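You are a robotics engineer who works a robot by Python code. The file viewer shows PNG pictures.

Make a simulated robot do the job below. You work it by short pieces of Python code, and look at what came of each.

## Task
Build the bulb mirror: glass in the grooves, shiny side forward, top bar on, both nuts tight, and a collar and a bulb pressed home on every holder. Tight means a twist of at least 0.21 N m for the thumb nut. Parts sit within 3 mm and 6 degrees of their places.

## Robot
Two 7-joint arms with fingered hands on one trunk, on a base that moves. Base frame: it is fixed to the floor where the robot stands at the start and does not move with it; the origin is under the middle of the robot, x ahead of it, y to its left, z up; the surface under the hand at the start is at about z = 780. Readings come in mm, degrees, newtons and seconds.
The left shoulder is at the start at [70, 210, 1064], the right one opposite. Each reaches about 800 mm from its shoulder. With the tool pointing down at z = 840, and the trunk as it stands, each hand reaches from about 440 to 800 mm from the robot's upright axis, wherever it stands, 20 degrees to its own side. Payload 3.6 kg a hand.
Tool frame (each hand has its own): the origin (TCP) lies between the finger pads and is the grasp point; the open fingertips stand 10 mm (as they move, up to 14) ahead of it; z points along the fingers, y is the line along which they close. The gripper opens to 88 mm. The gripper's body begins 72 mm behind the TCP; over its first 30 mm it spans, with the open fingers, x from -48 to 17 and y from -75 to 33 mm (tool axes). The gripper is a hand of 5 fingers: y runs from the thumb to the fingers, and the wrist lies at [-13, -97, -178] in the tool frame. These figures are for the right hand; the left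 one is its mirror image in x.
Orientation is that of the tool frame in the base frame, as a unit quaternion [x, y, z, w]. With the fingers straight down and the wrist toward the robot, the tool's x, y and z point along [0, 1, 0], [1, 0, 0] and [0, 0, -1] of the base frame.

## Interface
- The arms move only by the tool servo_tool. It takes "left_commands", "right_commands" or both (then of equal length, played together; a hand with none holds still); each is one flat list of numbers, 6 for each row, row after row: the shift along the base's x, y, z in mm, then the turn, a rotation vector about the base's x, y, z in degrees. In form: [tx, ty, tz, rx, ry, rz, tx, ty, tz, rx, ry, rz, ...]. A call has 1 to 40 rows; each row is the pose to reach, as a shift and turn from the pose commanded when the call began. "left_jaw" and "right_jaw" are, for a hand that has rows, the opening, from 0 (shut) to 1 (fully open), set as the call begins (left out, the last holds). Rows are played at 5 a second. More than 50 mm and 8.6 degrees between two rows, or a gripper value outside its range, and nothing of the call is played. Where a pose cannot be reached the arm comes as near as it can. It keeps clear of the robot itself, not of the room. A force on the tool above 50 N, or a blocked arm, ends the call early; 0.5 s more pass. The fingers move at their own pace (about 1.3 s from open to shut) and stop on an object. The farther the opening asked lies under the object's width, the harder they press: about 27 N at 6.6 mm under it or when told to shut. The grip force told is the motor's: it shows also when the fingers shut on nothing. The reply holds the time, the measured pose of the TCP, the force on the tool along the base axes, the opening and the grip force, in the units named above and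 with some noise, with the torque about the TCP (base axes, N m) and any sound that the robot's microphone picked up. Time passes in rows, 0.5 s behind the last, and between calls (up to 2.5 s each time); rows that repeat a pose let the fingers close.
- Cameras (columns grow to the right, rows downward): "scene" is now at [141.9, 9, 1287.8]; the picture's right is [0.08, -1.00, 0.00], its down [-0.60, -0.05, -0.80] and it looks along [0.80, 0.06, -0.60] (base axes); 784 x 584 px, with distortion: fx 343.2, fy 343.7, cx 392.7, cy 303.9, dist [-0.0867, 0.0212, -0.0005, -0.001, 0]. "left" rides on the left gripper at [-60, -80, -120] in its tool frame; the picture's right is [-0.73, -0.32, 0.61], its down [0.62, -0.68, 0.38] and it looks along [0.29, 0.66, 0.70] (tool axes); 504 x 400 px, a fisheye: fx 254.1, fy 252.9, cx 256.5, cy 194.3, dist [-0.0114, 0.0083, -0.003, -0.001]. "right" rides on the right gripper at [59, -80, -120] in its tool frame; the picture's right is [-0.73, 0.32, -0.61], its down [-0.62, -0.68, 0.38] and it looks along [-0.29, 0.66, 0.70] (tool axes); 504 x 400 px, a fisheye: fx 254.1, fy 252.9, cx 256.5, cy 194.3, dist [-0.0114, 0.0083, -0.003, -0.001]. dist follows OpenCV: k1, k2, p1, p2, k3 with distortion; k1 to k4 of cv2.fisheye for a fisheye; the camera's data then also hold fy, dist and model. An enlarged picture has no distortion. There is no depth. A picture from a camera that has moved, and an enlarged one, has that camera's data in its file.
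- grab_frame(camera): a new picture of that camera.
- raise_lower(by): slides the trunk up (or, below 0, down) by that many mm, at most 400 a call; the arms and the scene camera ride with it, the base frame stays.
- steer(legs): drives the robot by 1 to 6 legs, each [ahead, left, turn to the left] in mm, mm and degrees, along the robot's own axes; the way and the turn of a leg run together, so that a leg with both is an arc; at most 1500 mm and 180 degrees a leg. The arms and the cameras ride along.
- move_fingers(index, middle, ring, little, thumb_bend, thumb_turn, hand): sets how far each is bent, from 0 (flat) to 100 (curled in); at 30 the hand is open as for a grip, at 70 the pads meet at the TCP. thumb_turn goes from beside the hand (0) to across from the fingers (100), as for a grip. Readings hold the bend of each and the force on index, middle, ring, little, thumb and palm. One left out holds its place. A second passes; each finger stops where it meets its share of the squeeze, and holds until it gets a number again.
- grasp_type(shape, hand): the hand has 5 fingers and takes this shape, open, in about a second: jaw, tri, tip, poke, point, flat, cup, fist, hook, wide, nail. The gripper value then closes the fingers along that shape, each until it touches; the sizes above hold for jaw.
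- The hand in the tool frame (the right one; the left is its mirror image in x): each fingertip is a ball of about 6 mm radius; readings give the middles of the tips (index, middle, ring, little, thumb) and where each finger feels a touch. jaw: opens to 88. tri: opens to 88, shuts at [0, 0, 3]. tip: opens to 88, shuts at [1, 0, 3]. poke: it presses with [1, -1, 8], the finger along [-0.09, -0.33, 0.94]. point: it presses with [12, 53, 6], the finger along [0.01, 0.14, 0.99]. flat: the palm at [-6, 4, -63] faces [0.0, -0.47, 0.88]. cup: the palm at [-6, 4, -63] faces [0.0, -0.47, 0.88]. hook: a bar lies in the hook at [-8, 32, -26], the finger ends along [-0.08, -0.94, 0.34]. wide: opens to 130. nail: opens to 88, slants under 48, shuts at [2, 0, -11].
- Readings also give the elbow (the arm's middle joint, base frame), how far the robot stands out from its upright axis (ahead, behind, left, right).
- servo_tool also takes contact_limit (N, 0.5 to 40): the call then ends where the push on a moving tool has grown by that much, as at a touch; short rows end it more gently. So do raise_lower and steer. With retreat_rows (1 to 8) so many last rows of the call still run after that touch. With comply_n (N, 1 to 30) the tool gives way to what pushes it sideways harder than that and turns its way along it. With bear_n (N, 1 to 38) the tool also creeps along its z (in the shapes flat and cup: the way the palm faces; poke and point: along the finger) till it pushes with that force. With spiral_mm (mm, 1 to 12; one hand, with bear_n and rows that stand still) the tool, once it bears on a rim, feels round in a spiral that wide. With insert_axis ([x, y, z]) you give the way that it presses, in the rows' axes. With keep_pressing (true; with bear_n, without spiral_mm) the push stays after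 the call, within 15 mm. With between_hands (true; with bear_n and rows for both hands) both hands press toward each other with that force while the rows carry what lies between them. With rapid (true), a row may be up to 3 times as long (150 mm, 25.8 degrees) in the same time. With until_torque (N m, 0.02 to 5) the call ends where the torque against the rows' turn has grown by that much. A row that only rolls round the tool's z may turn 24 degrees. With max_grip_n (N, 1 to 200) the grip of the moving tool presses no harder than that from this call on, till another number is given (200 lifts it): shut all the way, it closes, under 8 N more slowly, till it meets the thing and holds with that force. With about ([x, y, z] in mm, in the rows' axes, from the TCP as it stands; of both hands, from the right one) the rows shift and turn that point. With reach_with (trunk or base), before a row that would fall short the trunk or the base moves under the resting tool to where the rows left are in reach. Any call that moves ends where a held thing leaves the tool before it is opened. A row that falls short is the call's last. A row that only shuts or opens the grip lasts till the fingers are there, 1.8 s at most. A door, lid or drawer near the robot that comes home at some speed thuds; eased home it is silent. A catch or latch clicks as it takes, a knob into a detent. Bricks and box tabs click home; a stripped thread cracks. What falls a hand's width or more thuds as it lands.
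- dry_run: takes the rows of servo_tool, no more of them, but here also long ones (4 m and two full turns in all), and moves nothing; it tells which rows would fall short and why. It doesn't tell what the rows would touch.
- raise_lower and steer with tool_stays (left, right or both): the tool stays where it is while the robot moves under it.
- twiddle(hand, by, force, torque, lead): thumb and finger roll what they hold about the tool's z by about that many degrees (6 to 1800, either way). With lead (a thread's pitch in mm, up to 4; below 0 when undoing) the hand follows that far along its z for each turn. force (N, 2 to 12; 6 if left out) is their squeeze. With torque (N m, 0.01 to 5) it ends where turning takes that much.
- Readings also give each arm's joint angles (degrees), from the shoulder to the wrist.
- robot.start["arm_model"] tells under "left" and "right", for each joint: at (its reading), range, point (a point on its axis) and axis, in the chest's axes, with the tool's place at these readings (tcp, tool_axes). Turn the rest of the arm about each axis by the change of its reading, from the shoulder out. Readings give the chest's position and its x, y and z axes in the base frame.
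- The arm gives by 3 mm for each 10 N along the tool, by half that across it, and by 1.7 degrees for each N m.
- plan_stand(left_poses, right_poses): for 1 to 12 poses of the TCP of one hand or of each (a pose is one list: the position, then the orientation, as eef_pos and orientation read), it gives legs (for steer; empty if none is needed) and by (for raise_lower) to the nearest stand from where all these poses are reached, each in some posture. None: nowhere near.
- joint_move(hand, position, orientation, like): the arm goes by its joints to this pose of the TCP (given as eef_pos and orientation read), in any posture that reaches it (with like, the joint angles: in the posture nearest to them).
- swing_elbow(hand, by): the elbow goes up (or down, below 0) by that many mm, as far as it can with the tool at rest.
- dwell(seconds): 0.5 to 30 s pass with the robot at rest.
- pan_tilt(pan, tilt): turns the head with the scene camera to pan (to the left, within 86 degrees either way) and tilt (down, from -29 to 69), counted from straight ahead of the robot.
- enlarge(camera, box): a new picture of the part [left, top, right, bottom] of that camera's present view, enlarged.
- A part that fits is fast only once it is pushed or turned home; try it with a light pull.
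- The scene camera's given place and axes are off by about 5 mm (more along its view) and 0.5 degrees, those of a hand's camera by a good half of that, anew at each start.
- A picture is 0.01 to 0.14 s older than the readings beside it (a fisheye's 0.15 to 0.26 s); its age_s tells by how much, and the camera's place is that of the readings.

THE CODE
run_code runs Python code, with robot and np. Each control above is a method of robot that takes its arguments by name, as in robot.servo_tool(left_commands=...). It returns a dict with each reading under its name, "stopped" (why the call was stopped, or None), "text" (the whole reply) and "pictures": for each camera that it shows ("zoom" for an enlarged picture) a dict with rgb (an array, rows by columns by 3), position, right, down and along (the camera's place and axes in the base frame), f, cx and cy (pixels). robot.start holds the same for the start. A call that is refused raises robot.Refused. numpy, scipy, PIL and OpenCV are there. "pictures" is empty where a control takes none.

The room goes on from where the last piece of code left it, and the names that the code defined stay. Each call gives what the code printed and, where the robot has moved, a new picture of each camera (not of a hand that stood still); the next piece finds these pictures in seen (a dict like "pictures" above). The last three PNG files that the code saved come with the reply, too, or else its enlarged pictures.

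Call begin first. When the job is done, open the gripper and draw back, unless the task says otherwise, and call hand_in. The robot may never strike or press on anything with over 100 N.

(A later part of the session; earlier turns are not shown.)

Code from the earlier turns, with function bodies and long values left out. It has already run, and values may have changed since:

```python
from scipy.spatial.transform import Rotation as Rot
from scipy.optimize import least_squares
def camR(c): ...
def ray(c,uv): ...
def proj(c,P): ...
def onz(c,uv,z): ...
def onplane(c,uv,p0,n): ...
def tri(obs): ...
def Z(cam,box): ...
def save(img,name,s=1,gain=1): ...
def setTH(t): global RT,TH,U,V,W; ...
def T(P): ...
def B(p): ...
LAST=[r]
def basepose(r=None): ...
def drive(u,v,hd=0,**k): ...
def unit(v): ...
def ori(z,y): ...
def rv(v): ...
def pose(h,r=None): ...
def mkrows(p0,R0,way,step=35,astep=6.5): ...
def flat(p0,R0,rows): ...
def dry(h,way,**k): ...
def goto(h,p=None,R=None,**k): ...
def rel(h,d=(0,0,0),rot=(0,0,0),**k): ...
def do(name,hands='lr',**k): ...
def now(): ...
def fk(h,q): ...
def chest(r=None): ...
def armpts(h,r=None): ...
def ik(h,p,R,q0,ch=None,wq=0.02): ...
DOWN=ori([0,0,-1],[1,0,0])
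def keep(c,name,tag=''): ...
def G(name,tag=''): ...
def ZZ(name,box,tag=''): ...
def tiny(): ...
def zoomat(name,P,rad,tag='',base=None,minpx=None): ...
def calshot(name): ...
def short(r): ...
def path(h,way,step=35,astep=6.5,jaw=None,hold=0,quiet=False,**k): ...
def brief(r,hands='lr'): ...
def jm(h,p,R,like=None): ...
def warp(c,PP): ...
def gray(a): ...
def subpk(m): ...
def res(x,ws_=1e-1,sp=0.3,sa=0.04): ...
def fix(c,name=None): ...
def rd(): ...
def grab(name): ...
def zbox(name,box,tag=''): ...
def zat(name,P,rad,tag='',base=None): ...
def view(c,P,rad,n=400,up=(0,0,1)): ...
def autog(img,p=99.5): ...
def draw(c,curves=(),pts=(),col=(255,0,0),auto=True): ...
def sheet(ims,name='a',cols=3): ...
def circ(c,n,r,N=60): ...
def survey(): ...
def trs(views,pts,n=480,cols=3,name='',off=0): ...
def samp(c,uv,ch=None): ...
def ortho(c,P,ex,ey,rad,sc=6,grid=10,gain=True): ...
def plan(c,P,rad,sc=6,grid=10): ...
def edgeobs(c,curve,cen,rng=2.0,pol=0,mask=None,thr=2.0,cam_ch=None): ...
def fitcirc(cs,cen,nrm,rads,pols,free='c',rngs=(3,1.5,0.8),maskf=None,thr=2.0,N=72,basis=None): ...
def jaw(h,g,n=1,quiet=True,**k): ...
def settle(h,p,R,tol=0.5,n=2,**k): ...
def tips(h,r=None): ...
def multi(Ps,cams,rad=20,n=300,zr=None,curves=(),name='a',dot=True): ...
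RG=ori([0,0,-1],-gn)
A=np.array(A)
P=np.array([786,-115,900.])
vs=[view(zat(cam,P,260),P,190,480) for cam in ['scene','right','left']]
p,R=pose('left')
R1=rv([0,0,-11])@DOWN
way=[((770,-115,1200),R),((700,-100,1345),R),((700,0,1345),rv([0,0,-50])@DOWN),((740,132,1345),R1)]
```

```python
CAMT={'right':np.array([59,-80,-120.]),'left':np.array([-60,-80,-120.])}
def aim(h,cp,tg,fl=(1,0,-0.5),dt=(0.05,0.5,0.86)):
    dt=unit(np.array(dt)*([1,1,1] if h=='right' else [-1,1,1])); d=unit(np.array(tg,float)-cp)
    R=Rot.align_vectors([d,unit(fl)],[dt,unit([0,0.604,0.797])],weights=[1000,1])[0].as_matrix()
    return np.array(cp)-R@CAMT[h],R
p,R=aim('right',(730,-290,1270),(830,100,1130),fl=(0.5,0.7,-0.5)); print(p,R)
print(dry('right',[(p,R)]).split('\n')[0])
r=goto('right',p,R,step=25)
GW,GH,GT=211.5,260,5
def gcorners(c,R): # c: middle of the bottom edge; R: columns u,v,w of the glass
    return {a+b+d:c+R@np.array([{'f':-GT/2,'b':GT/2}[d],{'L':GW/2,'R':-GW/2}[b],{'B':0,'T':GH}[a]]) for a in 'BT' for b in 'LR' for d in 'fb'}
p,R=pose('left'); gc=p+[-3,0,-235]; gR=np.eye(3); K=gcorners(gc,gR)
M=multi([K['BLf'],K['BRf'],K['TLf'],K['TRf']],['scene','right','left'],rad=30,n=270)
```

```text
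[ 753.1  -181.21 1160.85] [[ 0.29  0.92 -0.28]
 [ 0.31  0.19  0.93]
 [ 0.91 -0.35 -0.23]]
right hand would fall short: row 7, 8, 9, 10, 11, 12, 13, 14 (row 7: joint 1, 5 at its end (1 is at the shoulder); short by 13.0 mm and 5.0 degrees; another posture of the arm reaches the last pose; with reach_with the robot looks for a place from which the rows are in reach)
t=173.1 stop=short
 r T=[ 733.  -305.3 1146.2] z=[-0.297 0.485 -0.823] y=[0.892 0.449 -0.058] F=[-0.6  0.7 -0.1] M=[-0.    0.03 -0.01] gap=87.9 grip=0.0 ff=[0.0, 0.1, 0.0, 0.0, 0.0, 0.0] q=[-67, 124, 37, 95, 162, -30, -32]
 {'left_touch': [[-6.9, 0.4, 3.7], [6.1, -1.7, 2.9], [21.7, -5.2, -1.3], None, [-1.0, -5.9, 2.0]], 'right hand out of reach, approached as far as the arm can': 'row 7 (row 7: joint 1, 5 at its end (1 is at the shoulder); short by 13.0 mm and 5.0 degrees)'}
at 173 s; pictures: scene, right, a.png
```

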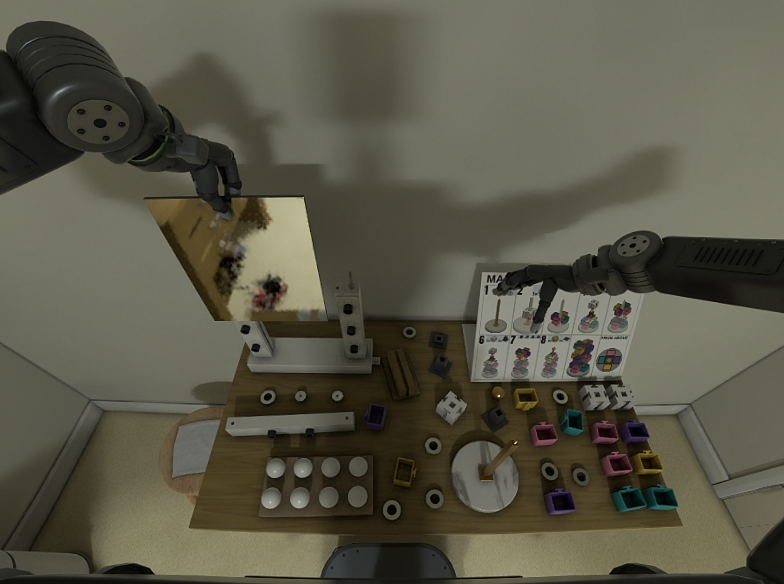

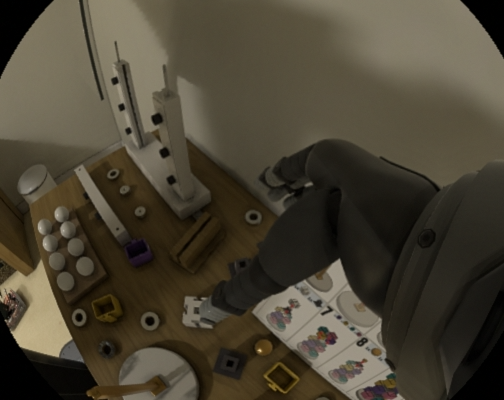

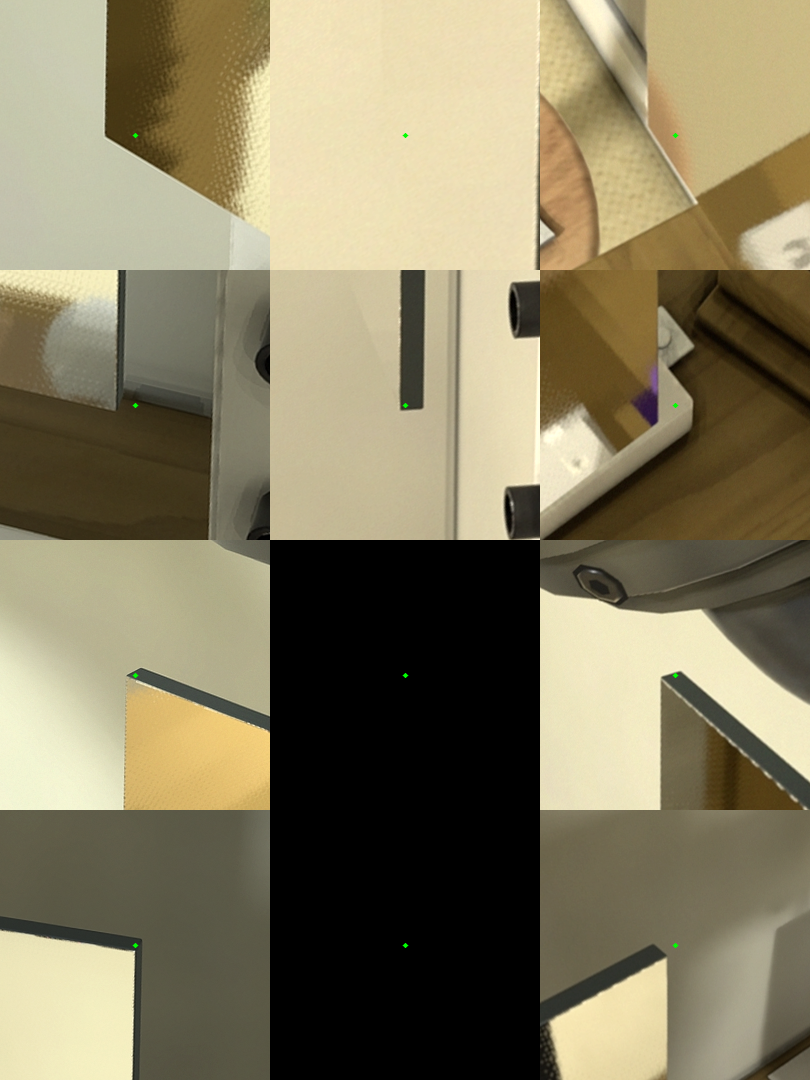

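```python
def fitglass(obs,gc,gR):
    def f(x):
        K=gcorners(gc+x[:3],rv(x[3:6])@gR); o=[]
        for key,v,uv in obs:
            n=v['rgb'].shape[0]; d=ray(v,(uv[0]%n,uv[1]%n)); o+=list(np.cross(K[key]-v['position'],d))
        return np.array(o)
    s=least_squares(f,np.zeros(6)); print('glass',gc+s.x[:3],'rot',np.degrees(Rot.from_matrix(rv(s.x[3:])@gR).as_rotvec()),'res',np.linalg.norm(s.fun.reshape(-1,3),axis=1))
    return gc+s.x[:3],rv(s.x[3:])@gR
gc,gR=fitglass([('BLf',M[0][0],(105,136)),('BLf',M[0][2],(649,127)),('BRf',M[1][0],(116,410)),('BRf',M[1][1],(401,409)),('BRf',M[1][2],(657,422)),('TLf',M[2][0],(126,677)),('TLf',M[2][2],(661,678)),('TRf',M[3][0],(135,951)),('TRf',M[3][2],(666,957))],gc,gR)
def inhand(h,c,R):
    p,Rt=pose(h); return Rt.T@(c-p),Rt.T@R
def toolfor(ih,c,R=np.eye(3)):
    Rt=R@ih[1].T; return np.array(c)-Rt@ih[0],Rt
def objnow(h,ih):
    p,Rt=pose(h); return p+Rt@ih[0],Rt@ih[1]
IH=inhand('left',gc,gR); print(IH)
FC=np.array([838.4,132.6,1081.])
p,R=toolfor(IH,FC+[-40,0,22]); p2,R2=toolfor(IH,FC+[0,0,18])
r=path('left',[(p,R),(p2,R2)],step=6,astep=1,hold=3)
gc,gR=objnow('left',IH);K=gcorners(gc,gR);print(gc)
M=multi([K['BLf'],K['BRf'],K['TLf'],K['TRf']],['scene','right','left'],rad=30,n=270)
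```

```text
glass [ 733.52  137.96 1108.05] rot [0.85 0.37 1.16] res [0.26 0.29 0.42 0.27 0.2  0.49 0.49 0.67 0.82]
(array([  3.32,  -4.34, 236.8 ]), array([[ 0.21,  0.98, -0.01],
       [ 0.98, -0.21,  0.  ],
       [-0.  , -0.01, -1.  ]]))
t=177.4 stop=None
 l T=[ 842.9  130.4 1336.8] z=[0.000 -0.004 -1.000] y=[0.977 -0.213 0.001] F=[ 0.2  0.9 -5.2] M=[ 0.02 -0.03 -0.01] gap=0.0 grip=27.1 ff=[15.3, 6.4, 4.0, 0.1, 25.5, 0.0] q=[108, 47, -94, 88, 83, -66, 32]
 {'left_mean force': [0.23, -0.1, -5.18], 'left_touch': [[-6.9, 1.5, 3.3], [5.5, -1.9, 2.7], [22.9, -4.8, 0.4], None, [0.1, -6.1, 1.4]], 'right_mean force': [0.12, -0.23, -0.05]}
[ 839.42  133.56 1099.99]
at 177 s; pictures: scene, left, a.png
```

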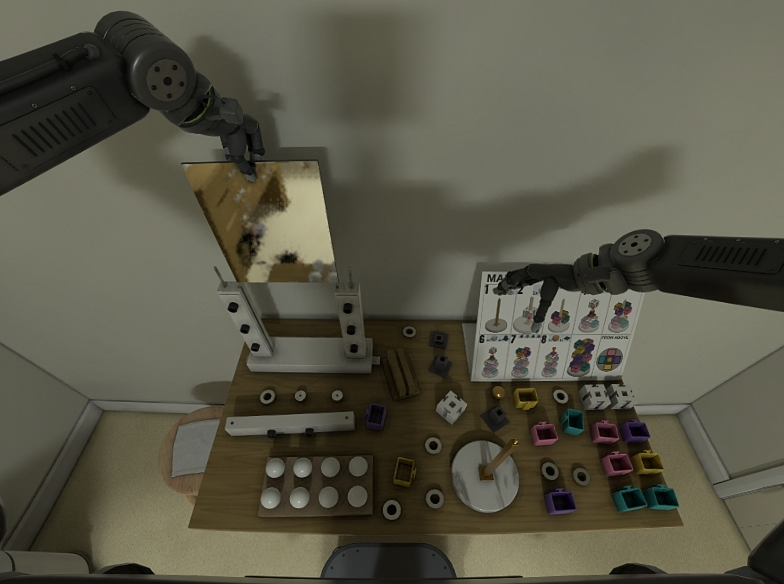

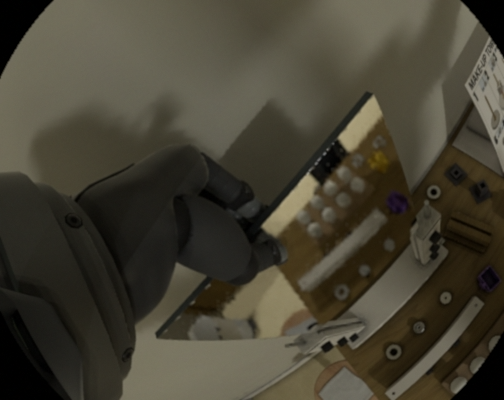

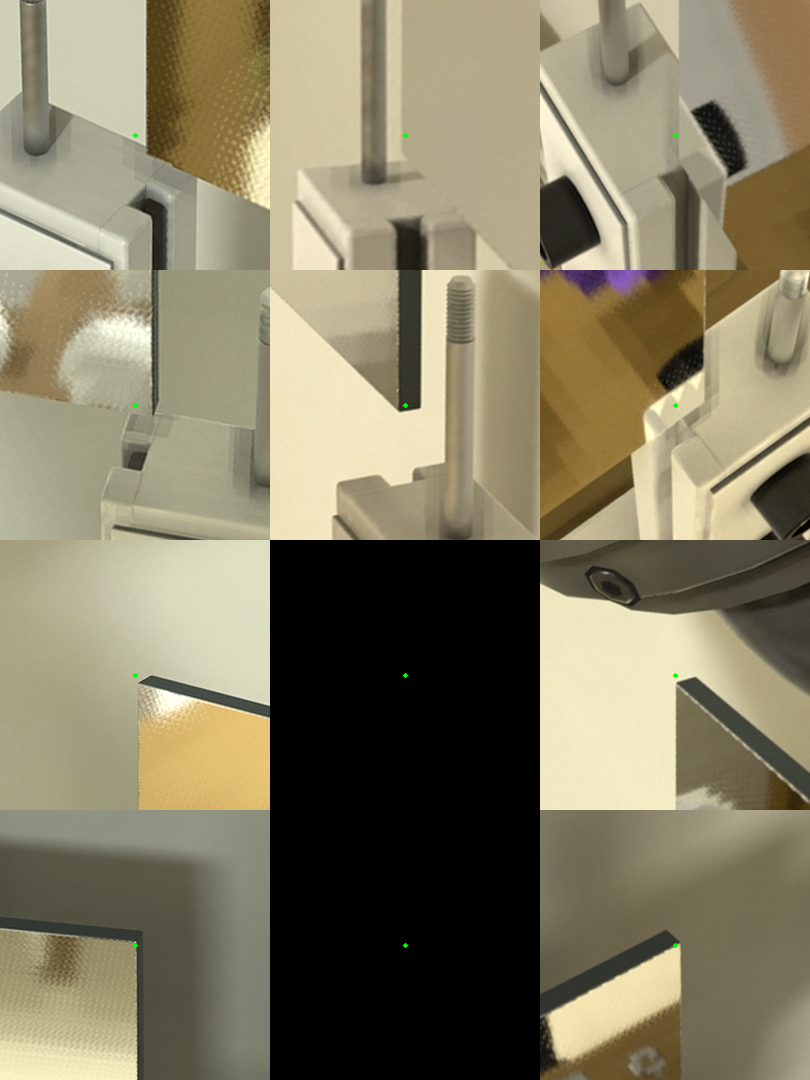

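```python
gc,gR=fitglass([('BLf',M[0][0],(146,152)),('BLf',M[0][1],(402,156)),('BLf',M[0][2],(679,164)),('BRf',M[1][0],(152,414)),('BRf',M[1][1],(398,411)),('BRf',M[1][2],(703,391)),('TLf',M[2][0],(138,683)),('TLf',M[2][2],(677,683)),('TRf',M[3][0],(136,941)),('TRf',M[3][2],(680,943))],gc,gR)
e=Rot.from_matrix(gR).as_rotvec()
d=FC+[0,0,5]-gc; p,R=pose('left')
r=rel('left',d,(0,0,-np.degrees(e[2])),step=2,astep=0.3,hold=3)
p2,R2=pose('left'); gc=gc+(p2-p); gR=rv([0,0,-np.degrees(e[2])])@gR; K=gcorners(gc,gR); print(gc)
def groove(v0,v1): return np.array([[834.4,v1,1081],[834.4,v0,1081],[842.4,v0,1081],[842.4,v1,1081]])
M=multi([K['BLf'],K['BRf']],['scene','right','left'],rad=18,n=400,curves=[groove(240,232.6),groove(25.2,32.6)])
```

```text
glass [ 836.95  128.33 1099.64] rot [-0.62  0.44 -0.17] res [1.21 0.93 0.51 0.64 0.87 1.99 0.4  0.36 0.1  0.45]
t=179.7 stop=None
 l T=[ 841.9  134.9 1321.1] z=[0.000 -0.004 -1.000] y=[0.977 -0.213 0.001] F=[ 0.3  0.3 -5.9] M=[0.   0.01 0.  ] gap=0.0 grip=26.9 ff=[15.8, 6.0, 5.3, 0.1, 26.8, 0.0] q=[106, 48, -95, 88, 82, -65, 32]
 {'left_mean force': [-0.07, -0.1, -5.02], 'left_touch': [[-7.1, 1.0, 3.0], [5.6, -2.8, 2.1], [23.0, -5.3, -1.0], None, [-0.6, -6.4, 1.7]], 'right_mean force': [-0.21, -0.37, -0.16]}
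[ 835.96  132.75 1083.94]
at 180 s; pictures: scene, left, a.png
```

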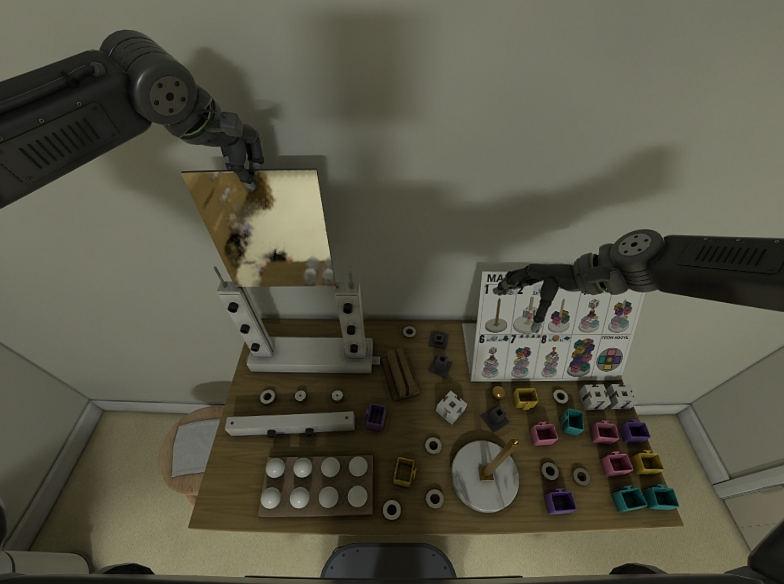

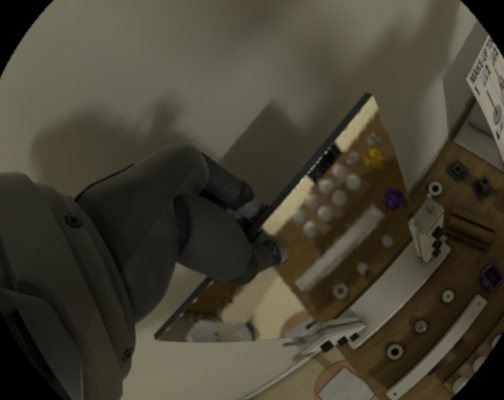

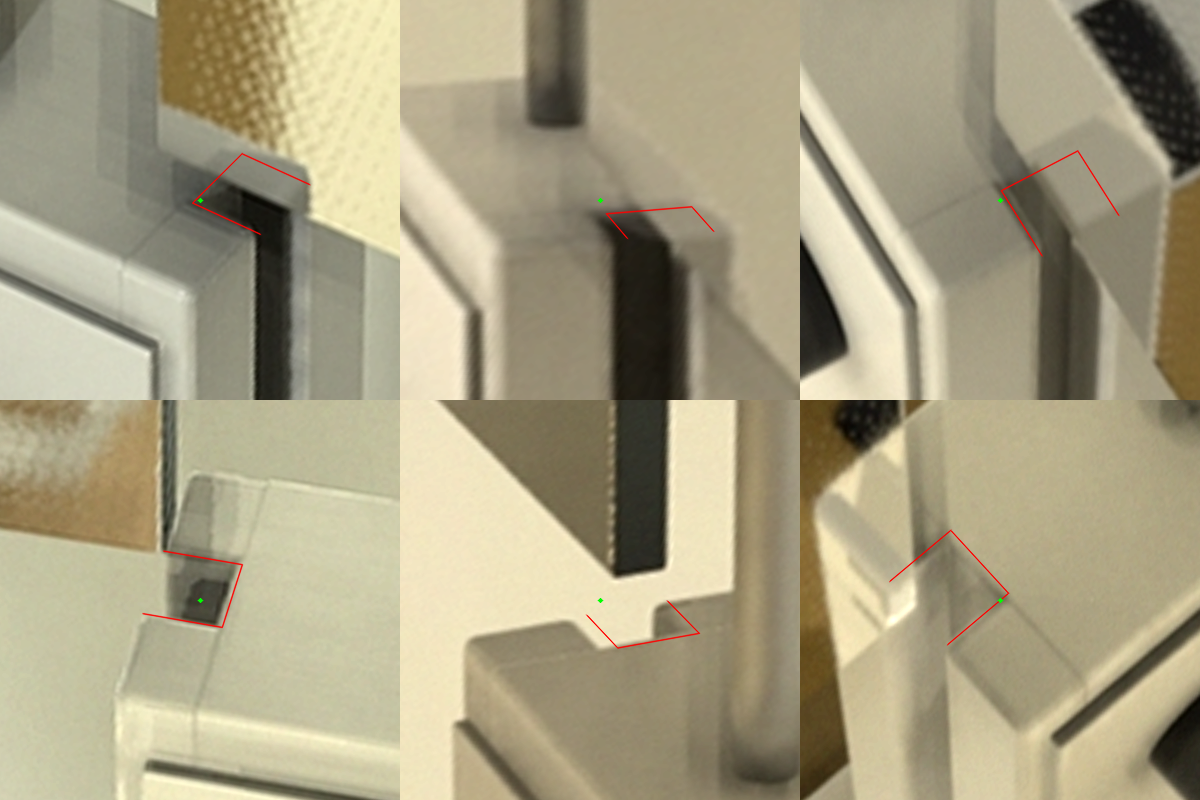

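```python
vs=[]
for i in range(4):
    r=robot.dwell(seconds=0.55); LAST[0]=r; print(pose('left')[0])
    for cam in ['scene','right']:
        c=zat(cam,K['BRf'],30); vs.append(draw(view(c,K['BRf'],18,300),[groove(25.2,32.6)],[K['BRf']]))
sheet(vs[::2]+vs[1::2],'a',4)
```

```text
[ 841.97  134.74 1321.2 ]
[ 842.    134.83 1321.2 ]
[ 842.    134.83 1321.2 ]
[ 842.    134.83 1321.2 ]
at 182 s; pictures: scene, a.png
```

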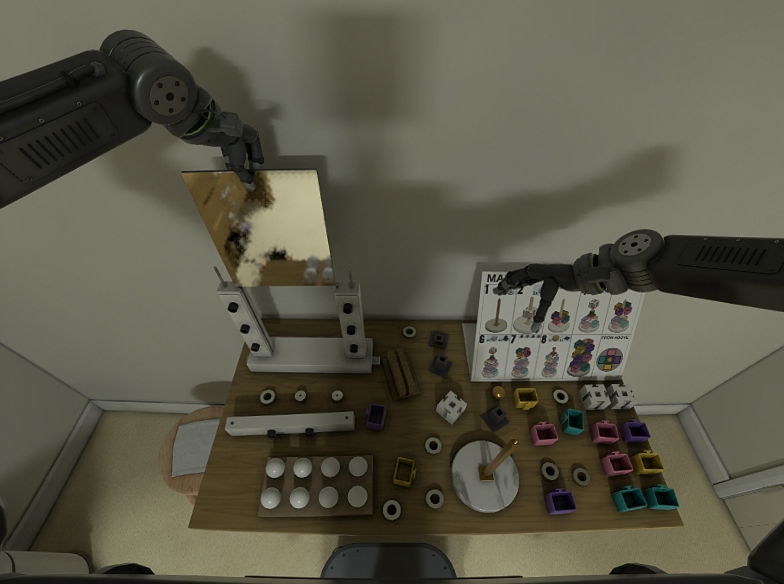

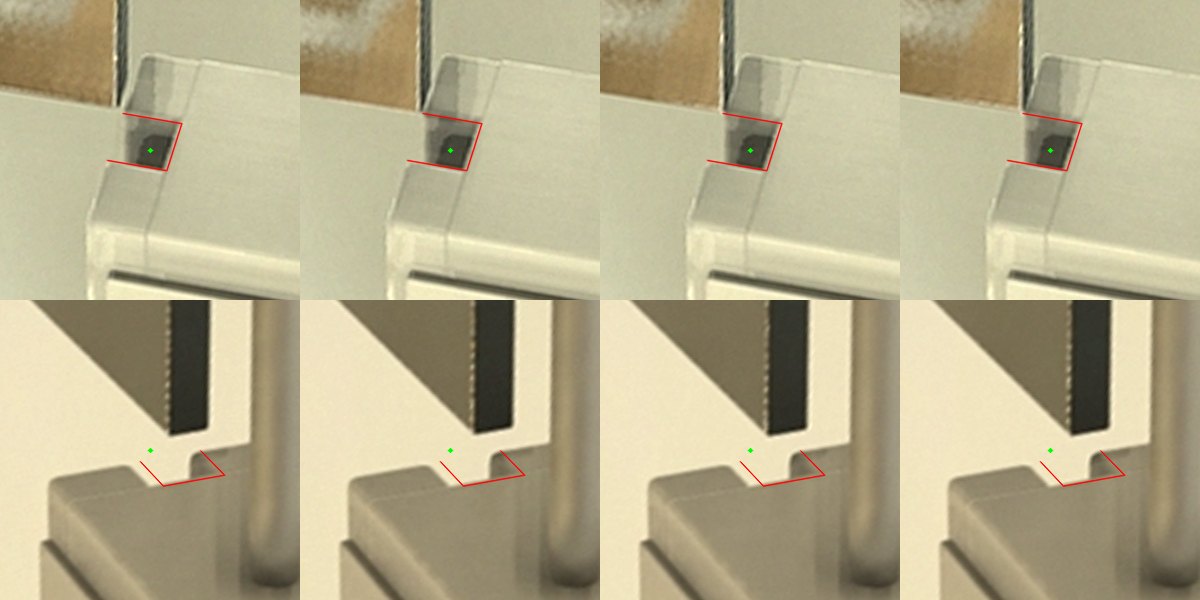

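```python
LAST[0]=robot.dwell(seconds=2)
def gl_look():
    return multi([FC+[-2.5,GW/2,4],FC+[-2.5,-GW/2,4]],['scene','right','left'],rad=15,n=400,curves=[groove(240,232.6),groove(25.2,32.6)])
M=gl_look()
```

```text
at 184 s; pictures: scene, a.png
```

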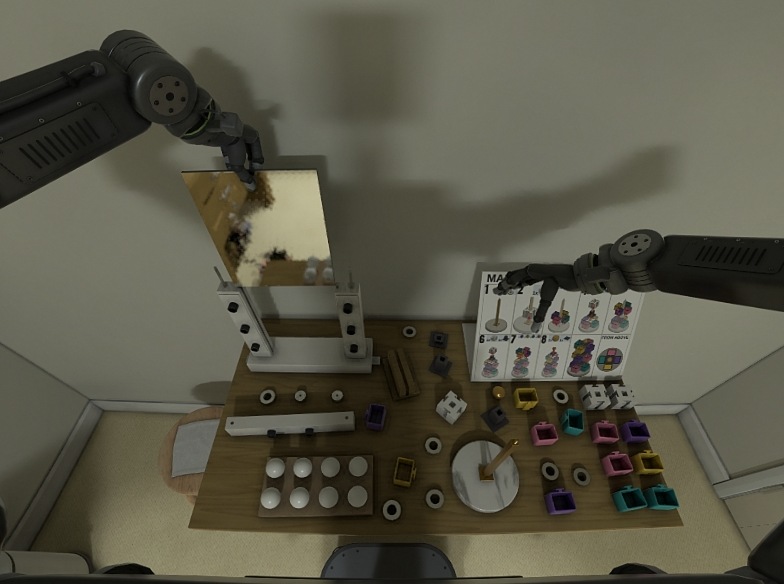

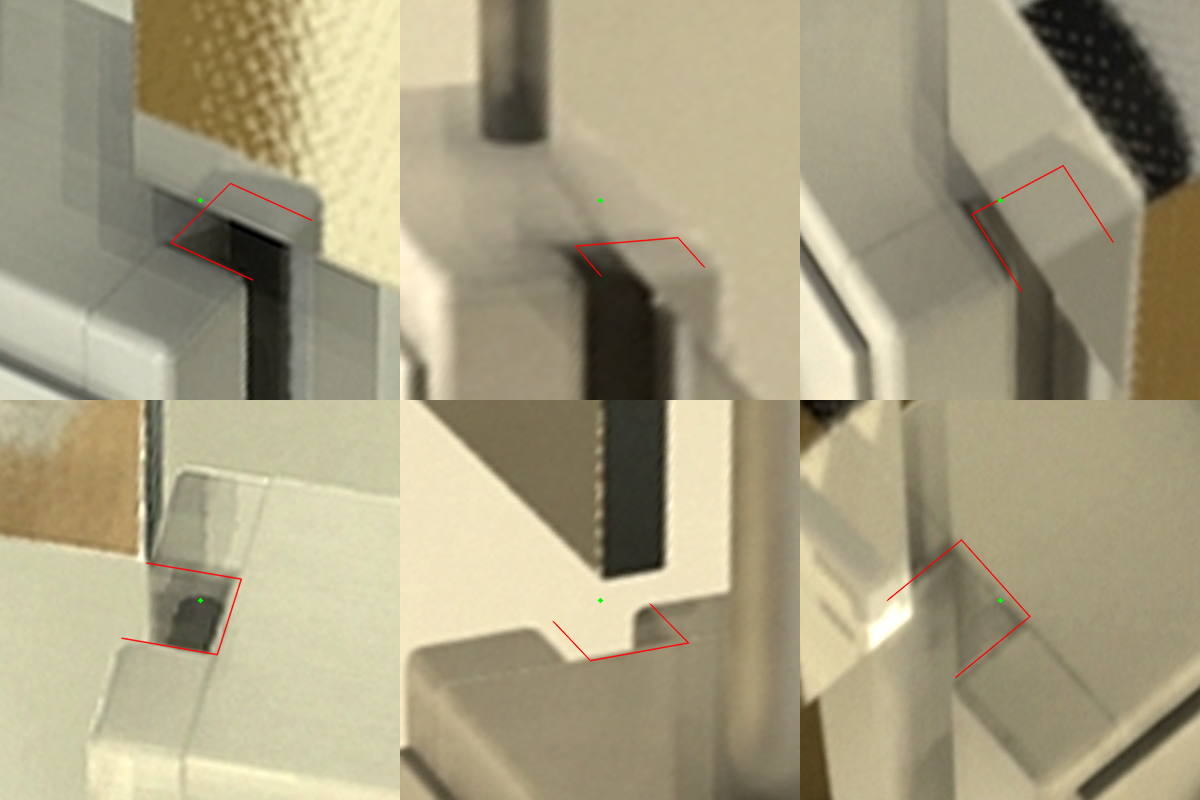

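```python
a=trs(M[0],[(135,174),(552,165),(949,142)],400,name='BLf'); b=trs(M[1],[(140,557),(603,578),(912,570)],400,name='BRf')
ga=trs(M[0],[(168,243),(570,250),(965,211)],400,name='gL'); gb=trs(M[1],[(209,656),(568,662),(1030,620)],400,name='gR')
d=(ga+gb)/2+[1.8,0,3]-(a+b)/2; print(d)
r=rel('left',d,step=0.7,hold=3); LAST[0]=robot.dwell(seconds=3); print(pose('left')[0])
M=gl_look()
```

```text
BLf [ 834.18  243.53 1086.44] [0.4  0.64 0.55]
BRf [ 839.91   31.59 1084.73] [0.85 1.77 2.4 ]
gL [ 834.21  240.4  1080.69] [0.26 0.17 0.19]
gR [ 833.54   25.6  1081.23] [0.26 0.78 0.56]
[-1.37 -4.56 -1.62]
t=186.5 stop=None
 l T=[ 840.6  129.7 1321. ] z=[0.000 -0.004 -1.000] y=[0.977 -0.213 0.001] F=[ 0.3 -0.6 -5.7] M=[ 0.02 -0.05  0.02] gap=0.0 grip=27.0 ff=[16.5, 3.4, 4.2, 0.2, 24.1, 0.0] q=[106, 48, -95, 89, 82, -65, 33]
 {'left_mean force': [0.26, -0.06, -4.85], 'left_touch': [[-6.7, 0.7, 2.9], [9.6, -1.7, 2.9], [22.4, -3.1, -0.9], None, [1.2, -6.1, 1.7]], 'right_mean force': [0.07, 0.07, 0.37]}
[ 840.56  129.73 1321.  ]
at 190 s; pictures: scene, left, a.png
```

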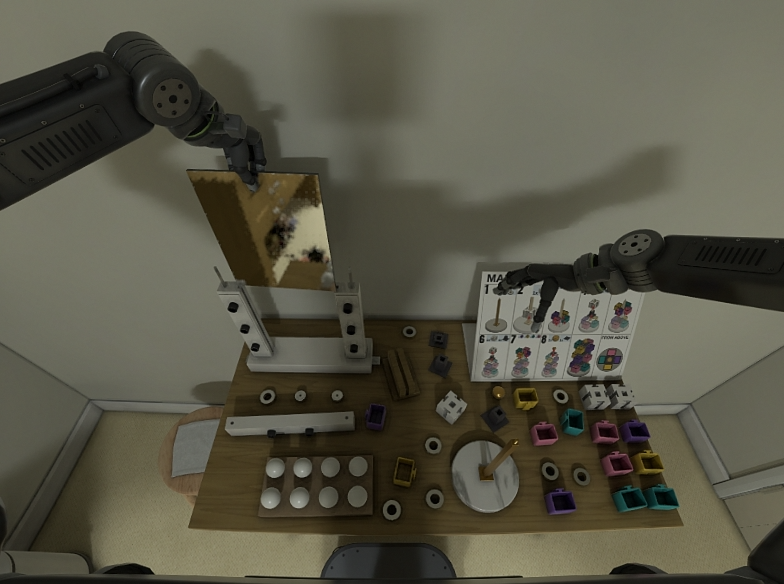

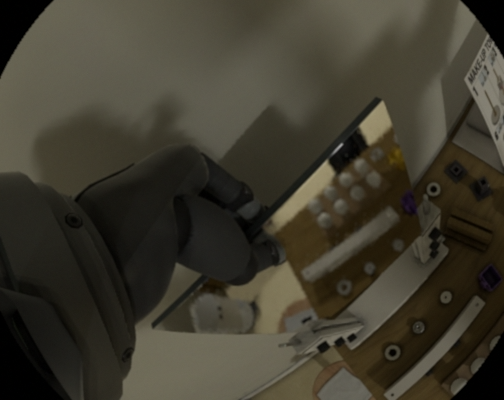

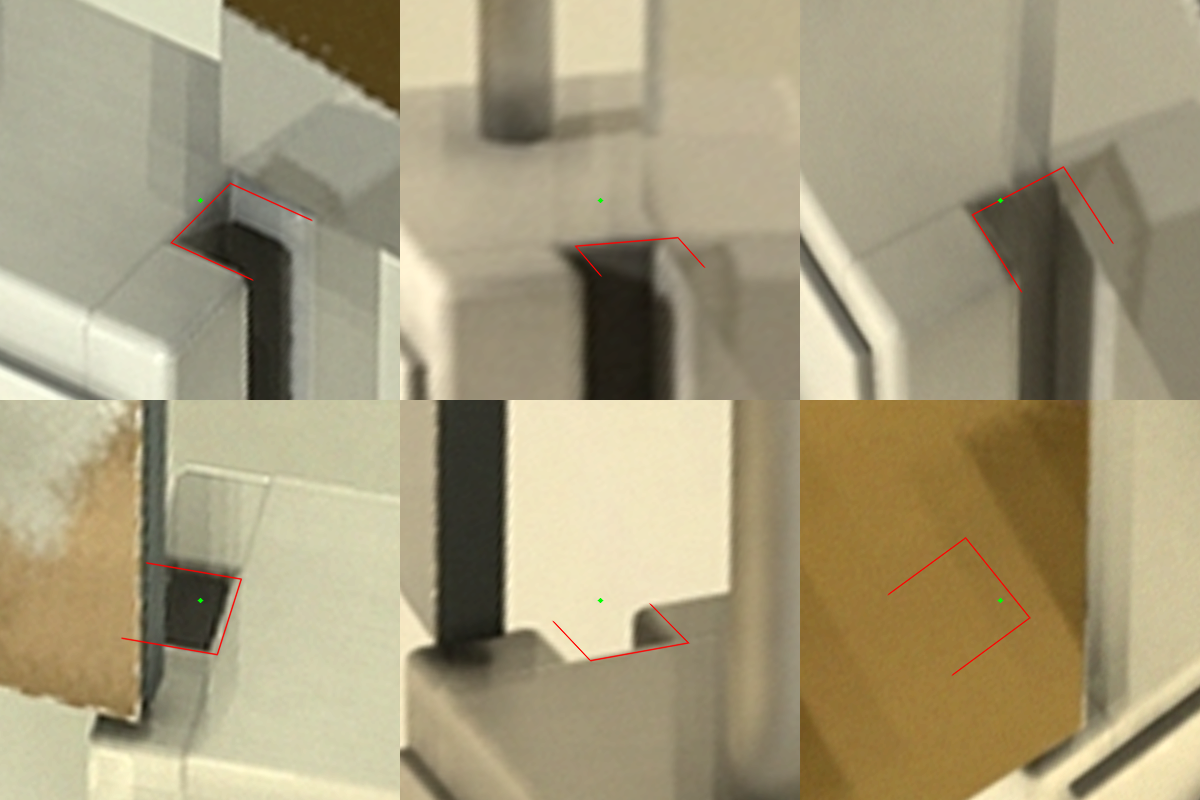

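```python
a=trs(M[0],[(221,172),(658,215),(1055,180)],400,name='BLf'); b=trs(M[1],[(138,717),(439,652),(1083,730)],400,name='BRf')
def gl_corr(a,b,dz):
    yaw=np.degrees(np.arctan2((a-b)[0],(a-b)[1])); m=(a+b)/2; tgt=FC+[-2.5,0,dz]; print('yaw corr',yaw,'shift',tgt-m)
    p,R=pose('left'); Rz=rv([0,0,yaw]); return tgt+Rz@(p-m),Rz@R
p,R=gl_corr(a,b,6)
p0,R0=pose('left')
r=path('left',[(p0+[0,0,3],R0),(p,R)],step=1,astep=0.5,hold=3); r=robot.dwell(seconds=4); brief(r,'l')
M=gl_look()
```

```text
BLf [ 840.66  239.03 1083.34] [0.67 0.13 0.61]
BRf [ 824.19   28.32 1083.01] [0.9  0.98 0.65]
yaw corr 4.467743494874911 shift [ 3.47 -1.08  3.83]
t=192.6 stop=None
 l T=[ 845.2  129.6 1324.5] z=[0.005 -0.008 -1.000] y=[0.991 -0.133 0.006] F=[ 0.9  0.8 -4.6] M=[-0.02 -0.06  0.02] gap=0.0 grip=26.9 ff=[15.8, 4.5, 2.7, 0.7, 23.8, 0.0] q=[108, 46, -97, 89, 80, -66, 38]
 {'left_mean force': [0.09, 0.07, -5.11], 'left_touch': [[-6.6, 0.9, 3.3], [9.8, -1.3, 3.7], [21.6, -2.9, 0.1], [33.6, -5.0, -10.9], [0.7, -6.6, 1.9]], 'right_mean force': [-0.11, -0.22, 0.25]}
t=196.6 stop=None
 l T=[ 845.2  129.6 1324.5] z=[0.005 -0.008 -1.000] y=[0.991 -0.133 0.006] F=[-0.3  0.4 -4.9] M=[ 0.01 -0.03  0.04] gap=0.0 grip=27.0 ff=[16.6, 3.8, 3.5, 0.1, 23.9, 0.0] q=[108, 46, -97, 89, 80, -66, 38]
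 {'left_mean force': [-0.02, -0.05, -5.13], 'left_touch': [[-6.4, 1.1, 3.2], [9.1, -1.8, 1.3], [21.9, -3.1, 0.8], None, [0.3, -6.2, 1.9]], 'right_mean force': [-0.03, -0.07, -0.02]}
at 197 s; pictures: scene, left, a.png
```

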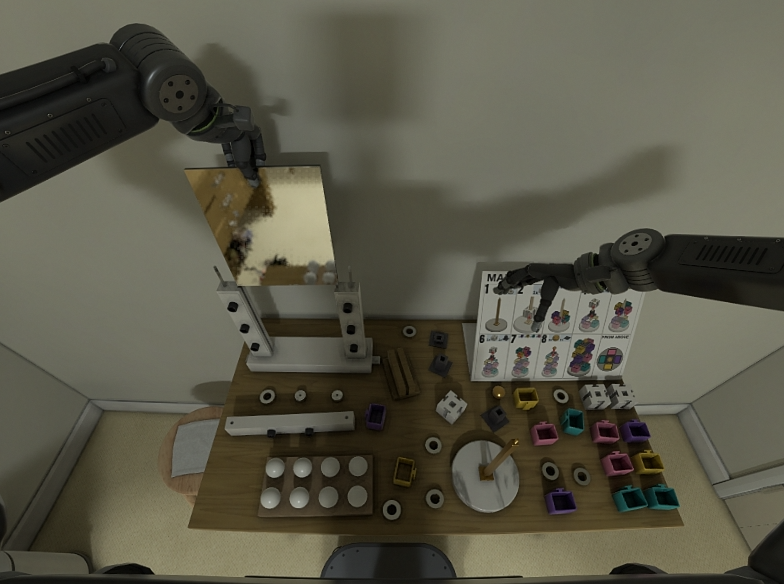

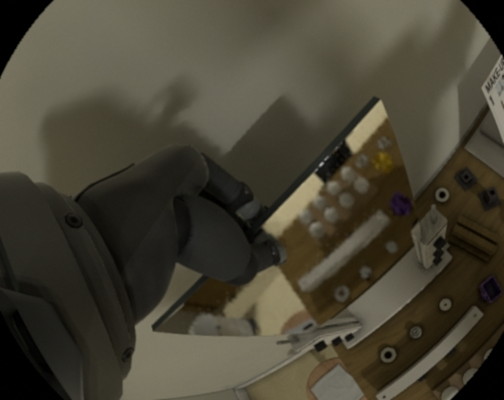

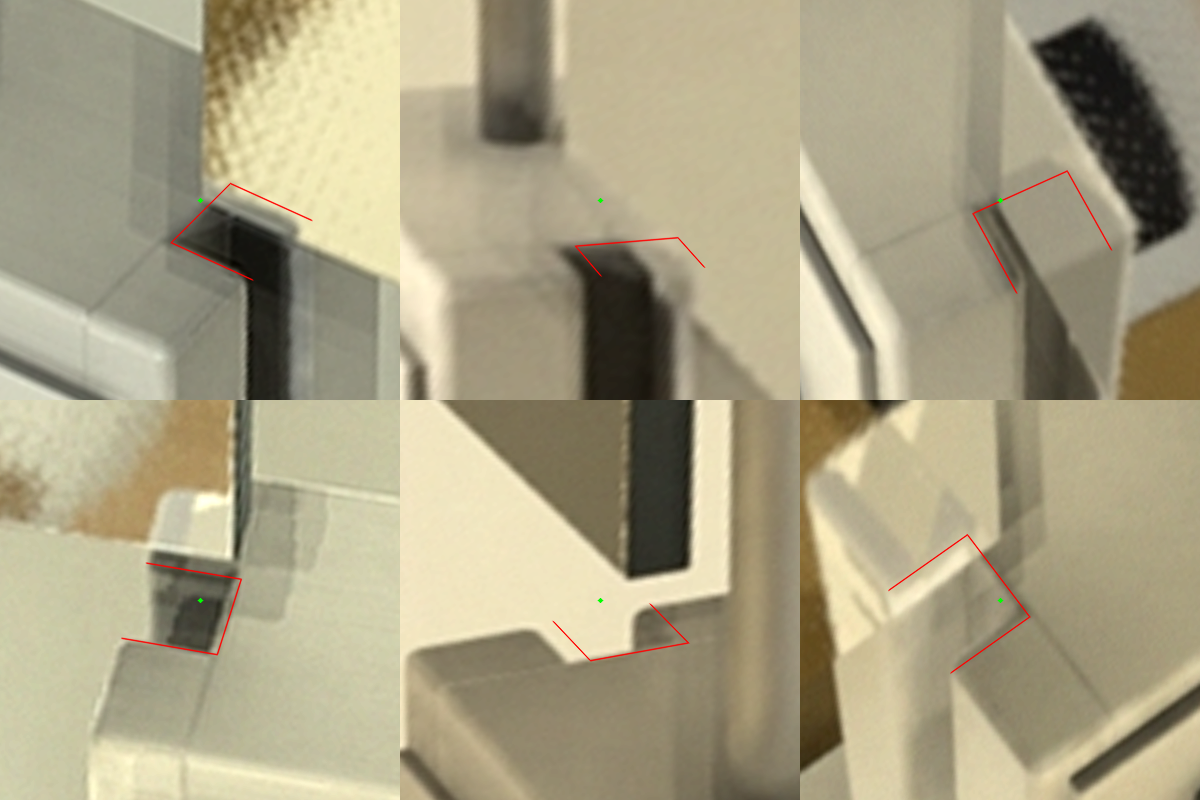

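```python
a=trs(M[0],[(203,196),(566,175),(1000,200)],400,name='BLf'); b=trs(M[1],[(232,560),(627,579),(999,537)],400,name='BRf')
p,R=gl_corr(a,b,3.5)
r=path('left',[(p,R)],step=0.5,astep=0.2,hold=3); r=robot.dwell(seconds=3); brief(r,'l')
M=gl_look()
```

```text
BLf [ 834.17  237.18 1087.56] [0.3  1.18 1.16]
BRf [ 838.29   24.83 1087.48] [0.13 1.   1.1 ]
yaw corr -1.1093154464633261 shift [-0.33  1.6  -3.02]
t=198.8 stop=None
 l T=[ 846.1  131.1 1322.7] z=[0.004 -0.007 -1.000] y=[0.989 -0.150 0.005] F=[ 0.4 -0.7 -4.8] M=[-0.03  0.01  0.  ] gap=0.0 grip=27.2 ff=[16.5, 4.3, 3.2, 0.3, 24.1, 0.0] q=[108, 46, -97, 89, 81, -65, 37]
 {'left_mean force': [-0.05, 0.02, -5.15], 'left_touch': [[-5.0, 1.0, 2.9], [9.2, -1.9, 2.0], [22.1, -2.6, 0.2], None, [0.6, -6.3, 2.3]], 'right_mean force': [-0.22, 0.17, -0.15]}
t=201.8 stop=None
 l T=[ 846.1  131.1 1322.7] z=[0.004 -0.007 -1.000] y=[0.989 -0.150 0.005] F=[ 0.   0.1 -5.9] M=[-0.01 -0.01  0.03] gap=0.0 grip=27.0 ff=[17.0, 4.2, 3.2, 0.3, 24.6, 0.1] q=[108, 46, -97, 89, 81, -65, 37]
 {'left_mean force': [0.11, 0.12, -5.19], 'left_touch': [[-5.4, 0.9, 3.0], [10.1, -1.7, 2.4], [21.5, -2.6, -0.3], [35.2, -4.6, -10.5], [1.0, -6.4, 1.4]], 'right_mean force': [-0.02, 0.03, 0.09]}
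at 202 s; pictures: scene, a.png
```

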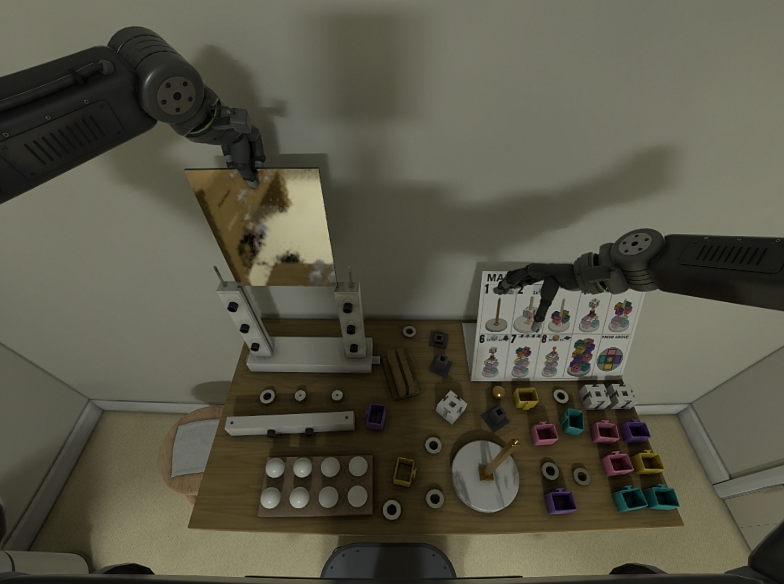

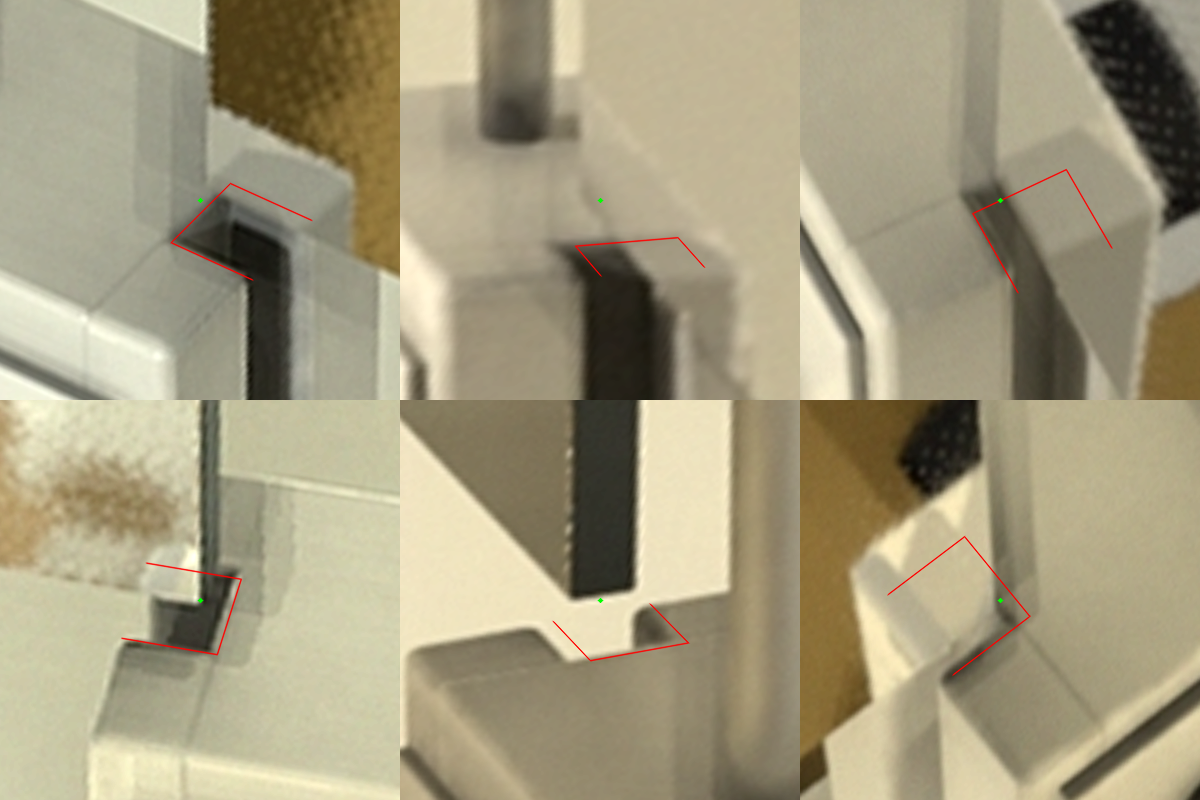

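```python
a=trs(M[0],[(207,186),(586,185),(998,185)],400,name='BLf'); b=trs(M[1],[(198,603),(571,599),(997,610)],400,name='BRf')
p0,R0=pose('left')
r=path('left',[(p0+[0.6,0,-1],R0),(p0+[0.6,0,-16],R0)],step=1,hold=2,contact_limit=2.5)
M=gl_look()
```

```text
BLf [ 835.6   238.33 1086.55] [0.68 0.83 0.61]
BRf [ 834.74   27.31 1085.4 ] [0.62 0.96 0.66]
t=204.1 stop=stopped in row 9 (left hand): the force on the tool changed by as much as was asked; the commanded pose now lies on the row's line, as far along as the tool got
 l T=[ 846.8  131.4 1317.2] z=[0.003 -0.008 -1.000] y=[0.989 -0.150 0.004] F=[-0.1  0.1 -5.4] M=[-0.05 -0.02  0.02] gap=0.0 grip=26.7 ff=[17.2, 4.8, 2.4, 0.6, 24.8, 0.0] q=[107, 46, -97, 88, 80, -65, 37]
 {'left_touch': [[-6.2, 1.3, 3.4], [9.9, -0.9, 2.5], [21.4, -2.9, -0.8], [34.9, -3.8, -10.9], [1.1, -5.4, 2.5]], 'stopped in row 9 (left hand)': "the force on the tool changed by as much as was asked; the commanded pose now lies on the row's line, as far along as the tool got"}
at 204 s; pictures: scene, left, a.png
```

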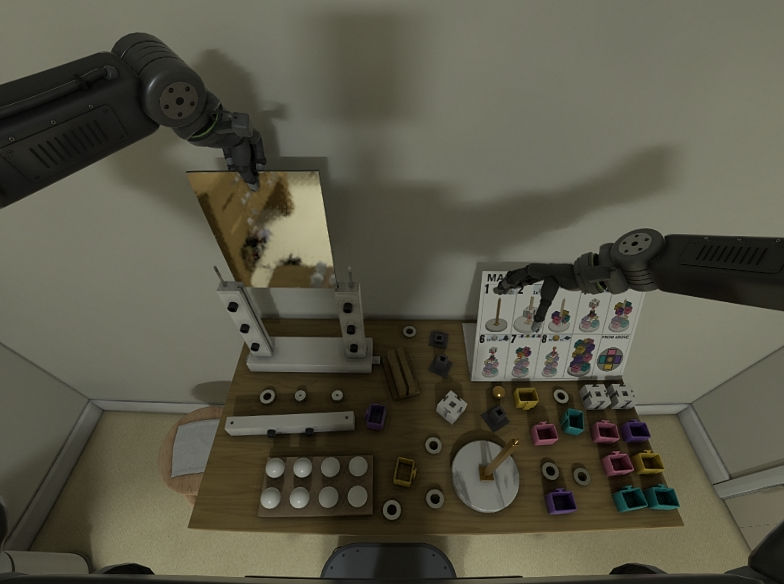

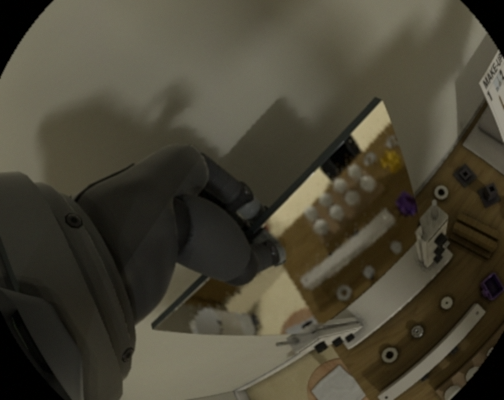

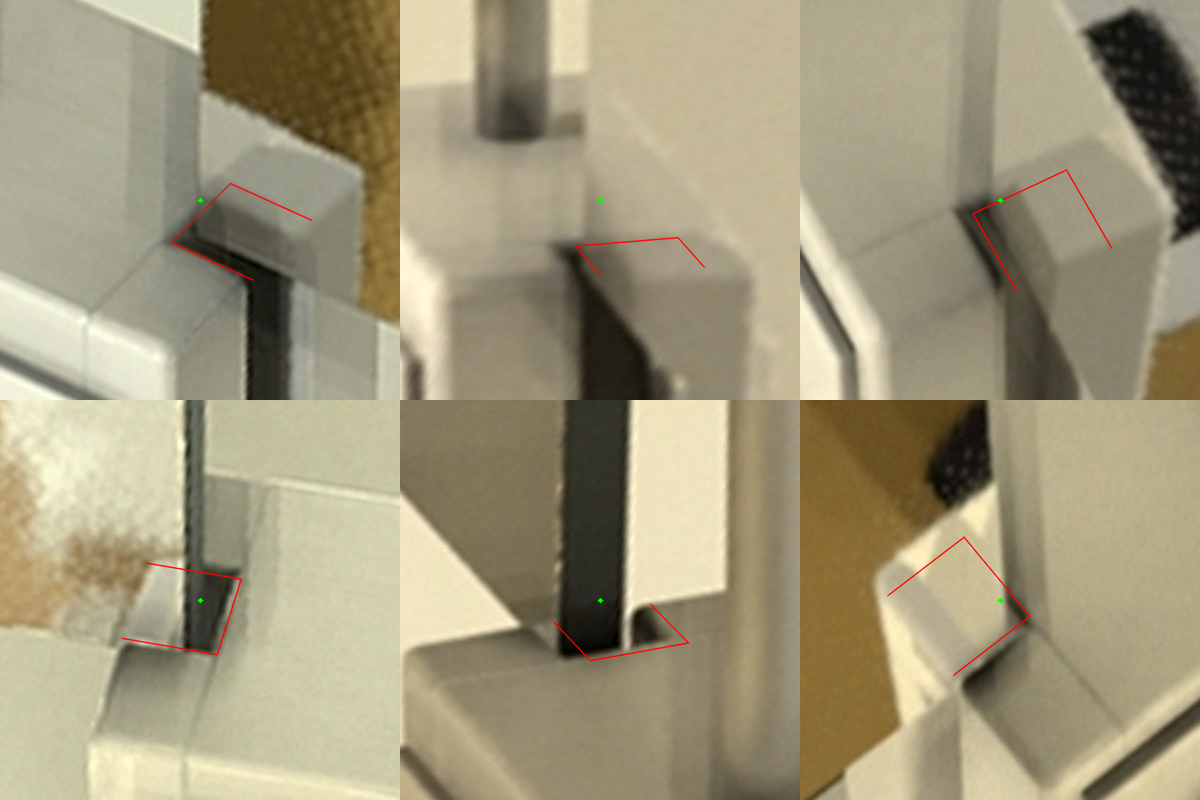

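```python
p0,R0=pose('left')
R1=rv([0,0,0.3])@R0
r=path('left',[(p0+[0.8,0,0.3],R1),(p0+[0.8,0,0.3],R1),(p0+[0.8,0,0.3],R1),(p0+[0.8,0,-14],R1)],step=1,hold=2,contact_limit=3)
M=gl_look()
```

```text
t=208.3 stop=None
 l T=[ 846.2  131.6 1302.8] z=[0.003 -0.008 -1.000] y=[0.990 -0.143 0.004] F=[ 0.8 -0.8 -4.8] M=[0.01 0.01 0.02] gap=0.0 grip=27.4 ff=[17.0, 4.6, 1.9, 0.4, 23.8, 0.0] q=[106, 47, -97, 89, 79, -64, 38]
 {'left_mean force': [-0.32, -0.15, -5.3], 'left_touch': [[-6.2, 1.5, 3.2], [10.2, -1.2, 2.0], [22.4, -2.5, 0.7], [35.9, -4.8, -10.7], [1.5, -5.8, 2.4]], 'right_mean force': [-0.03, -0.18, 0.19]}
at 208 s; pictures: scene, left, a.png
```

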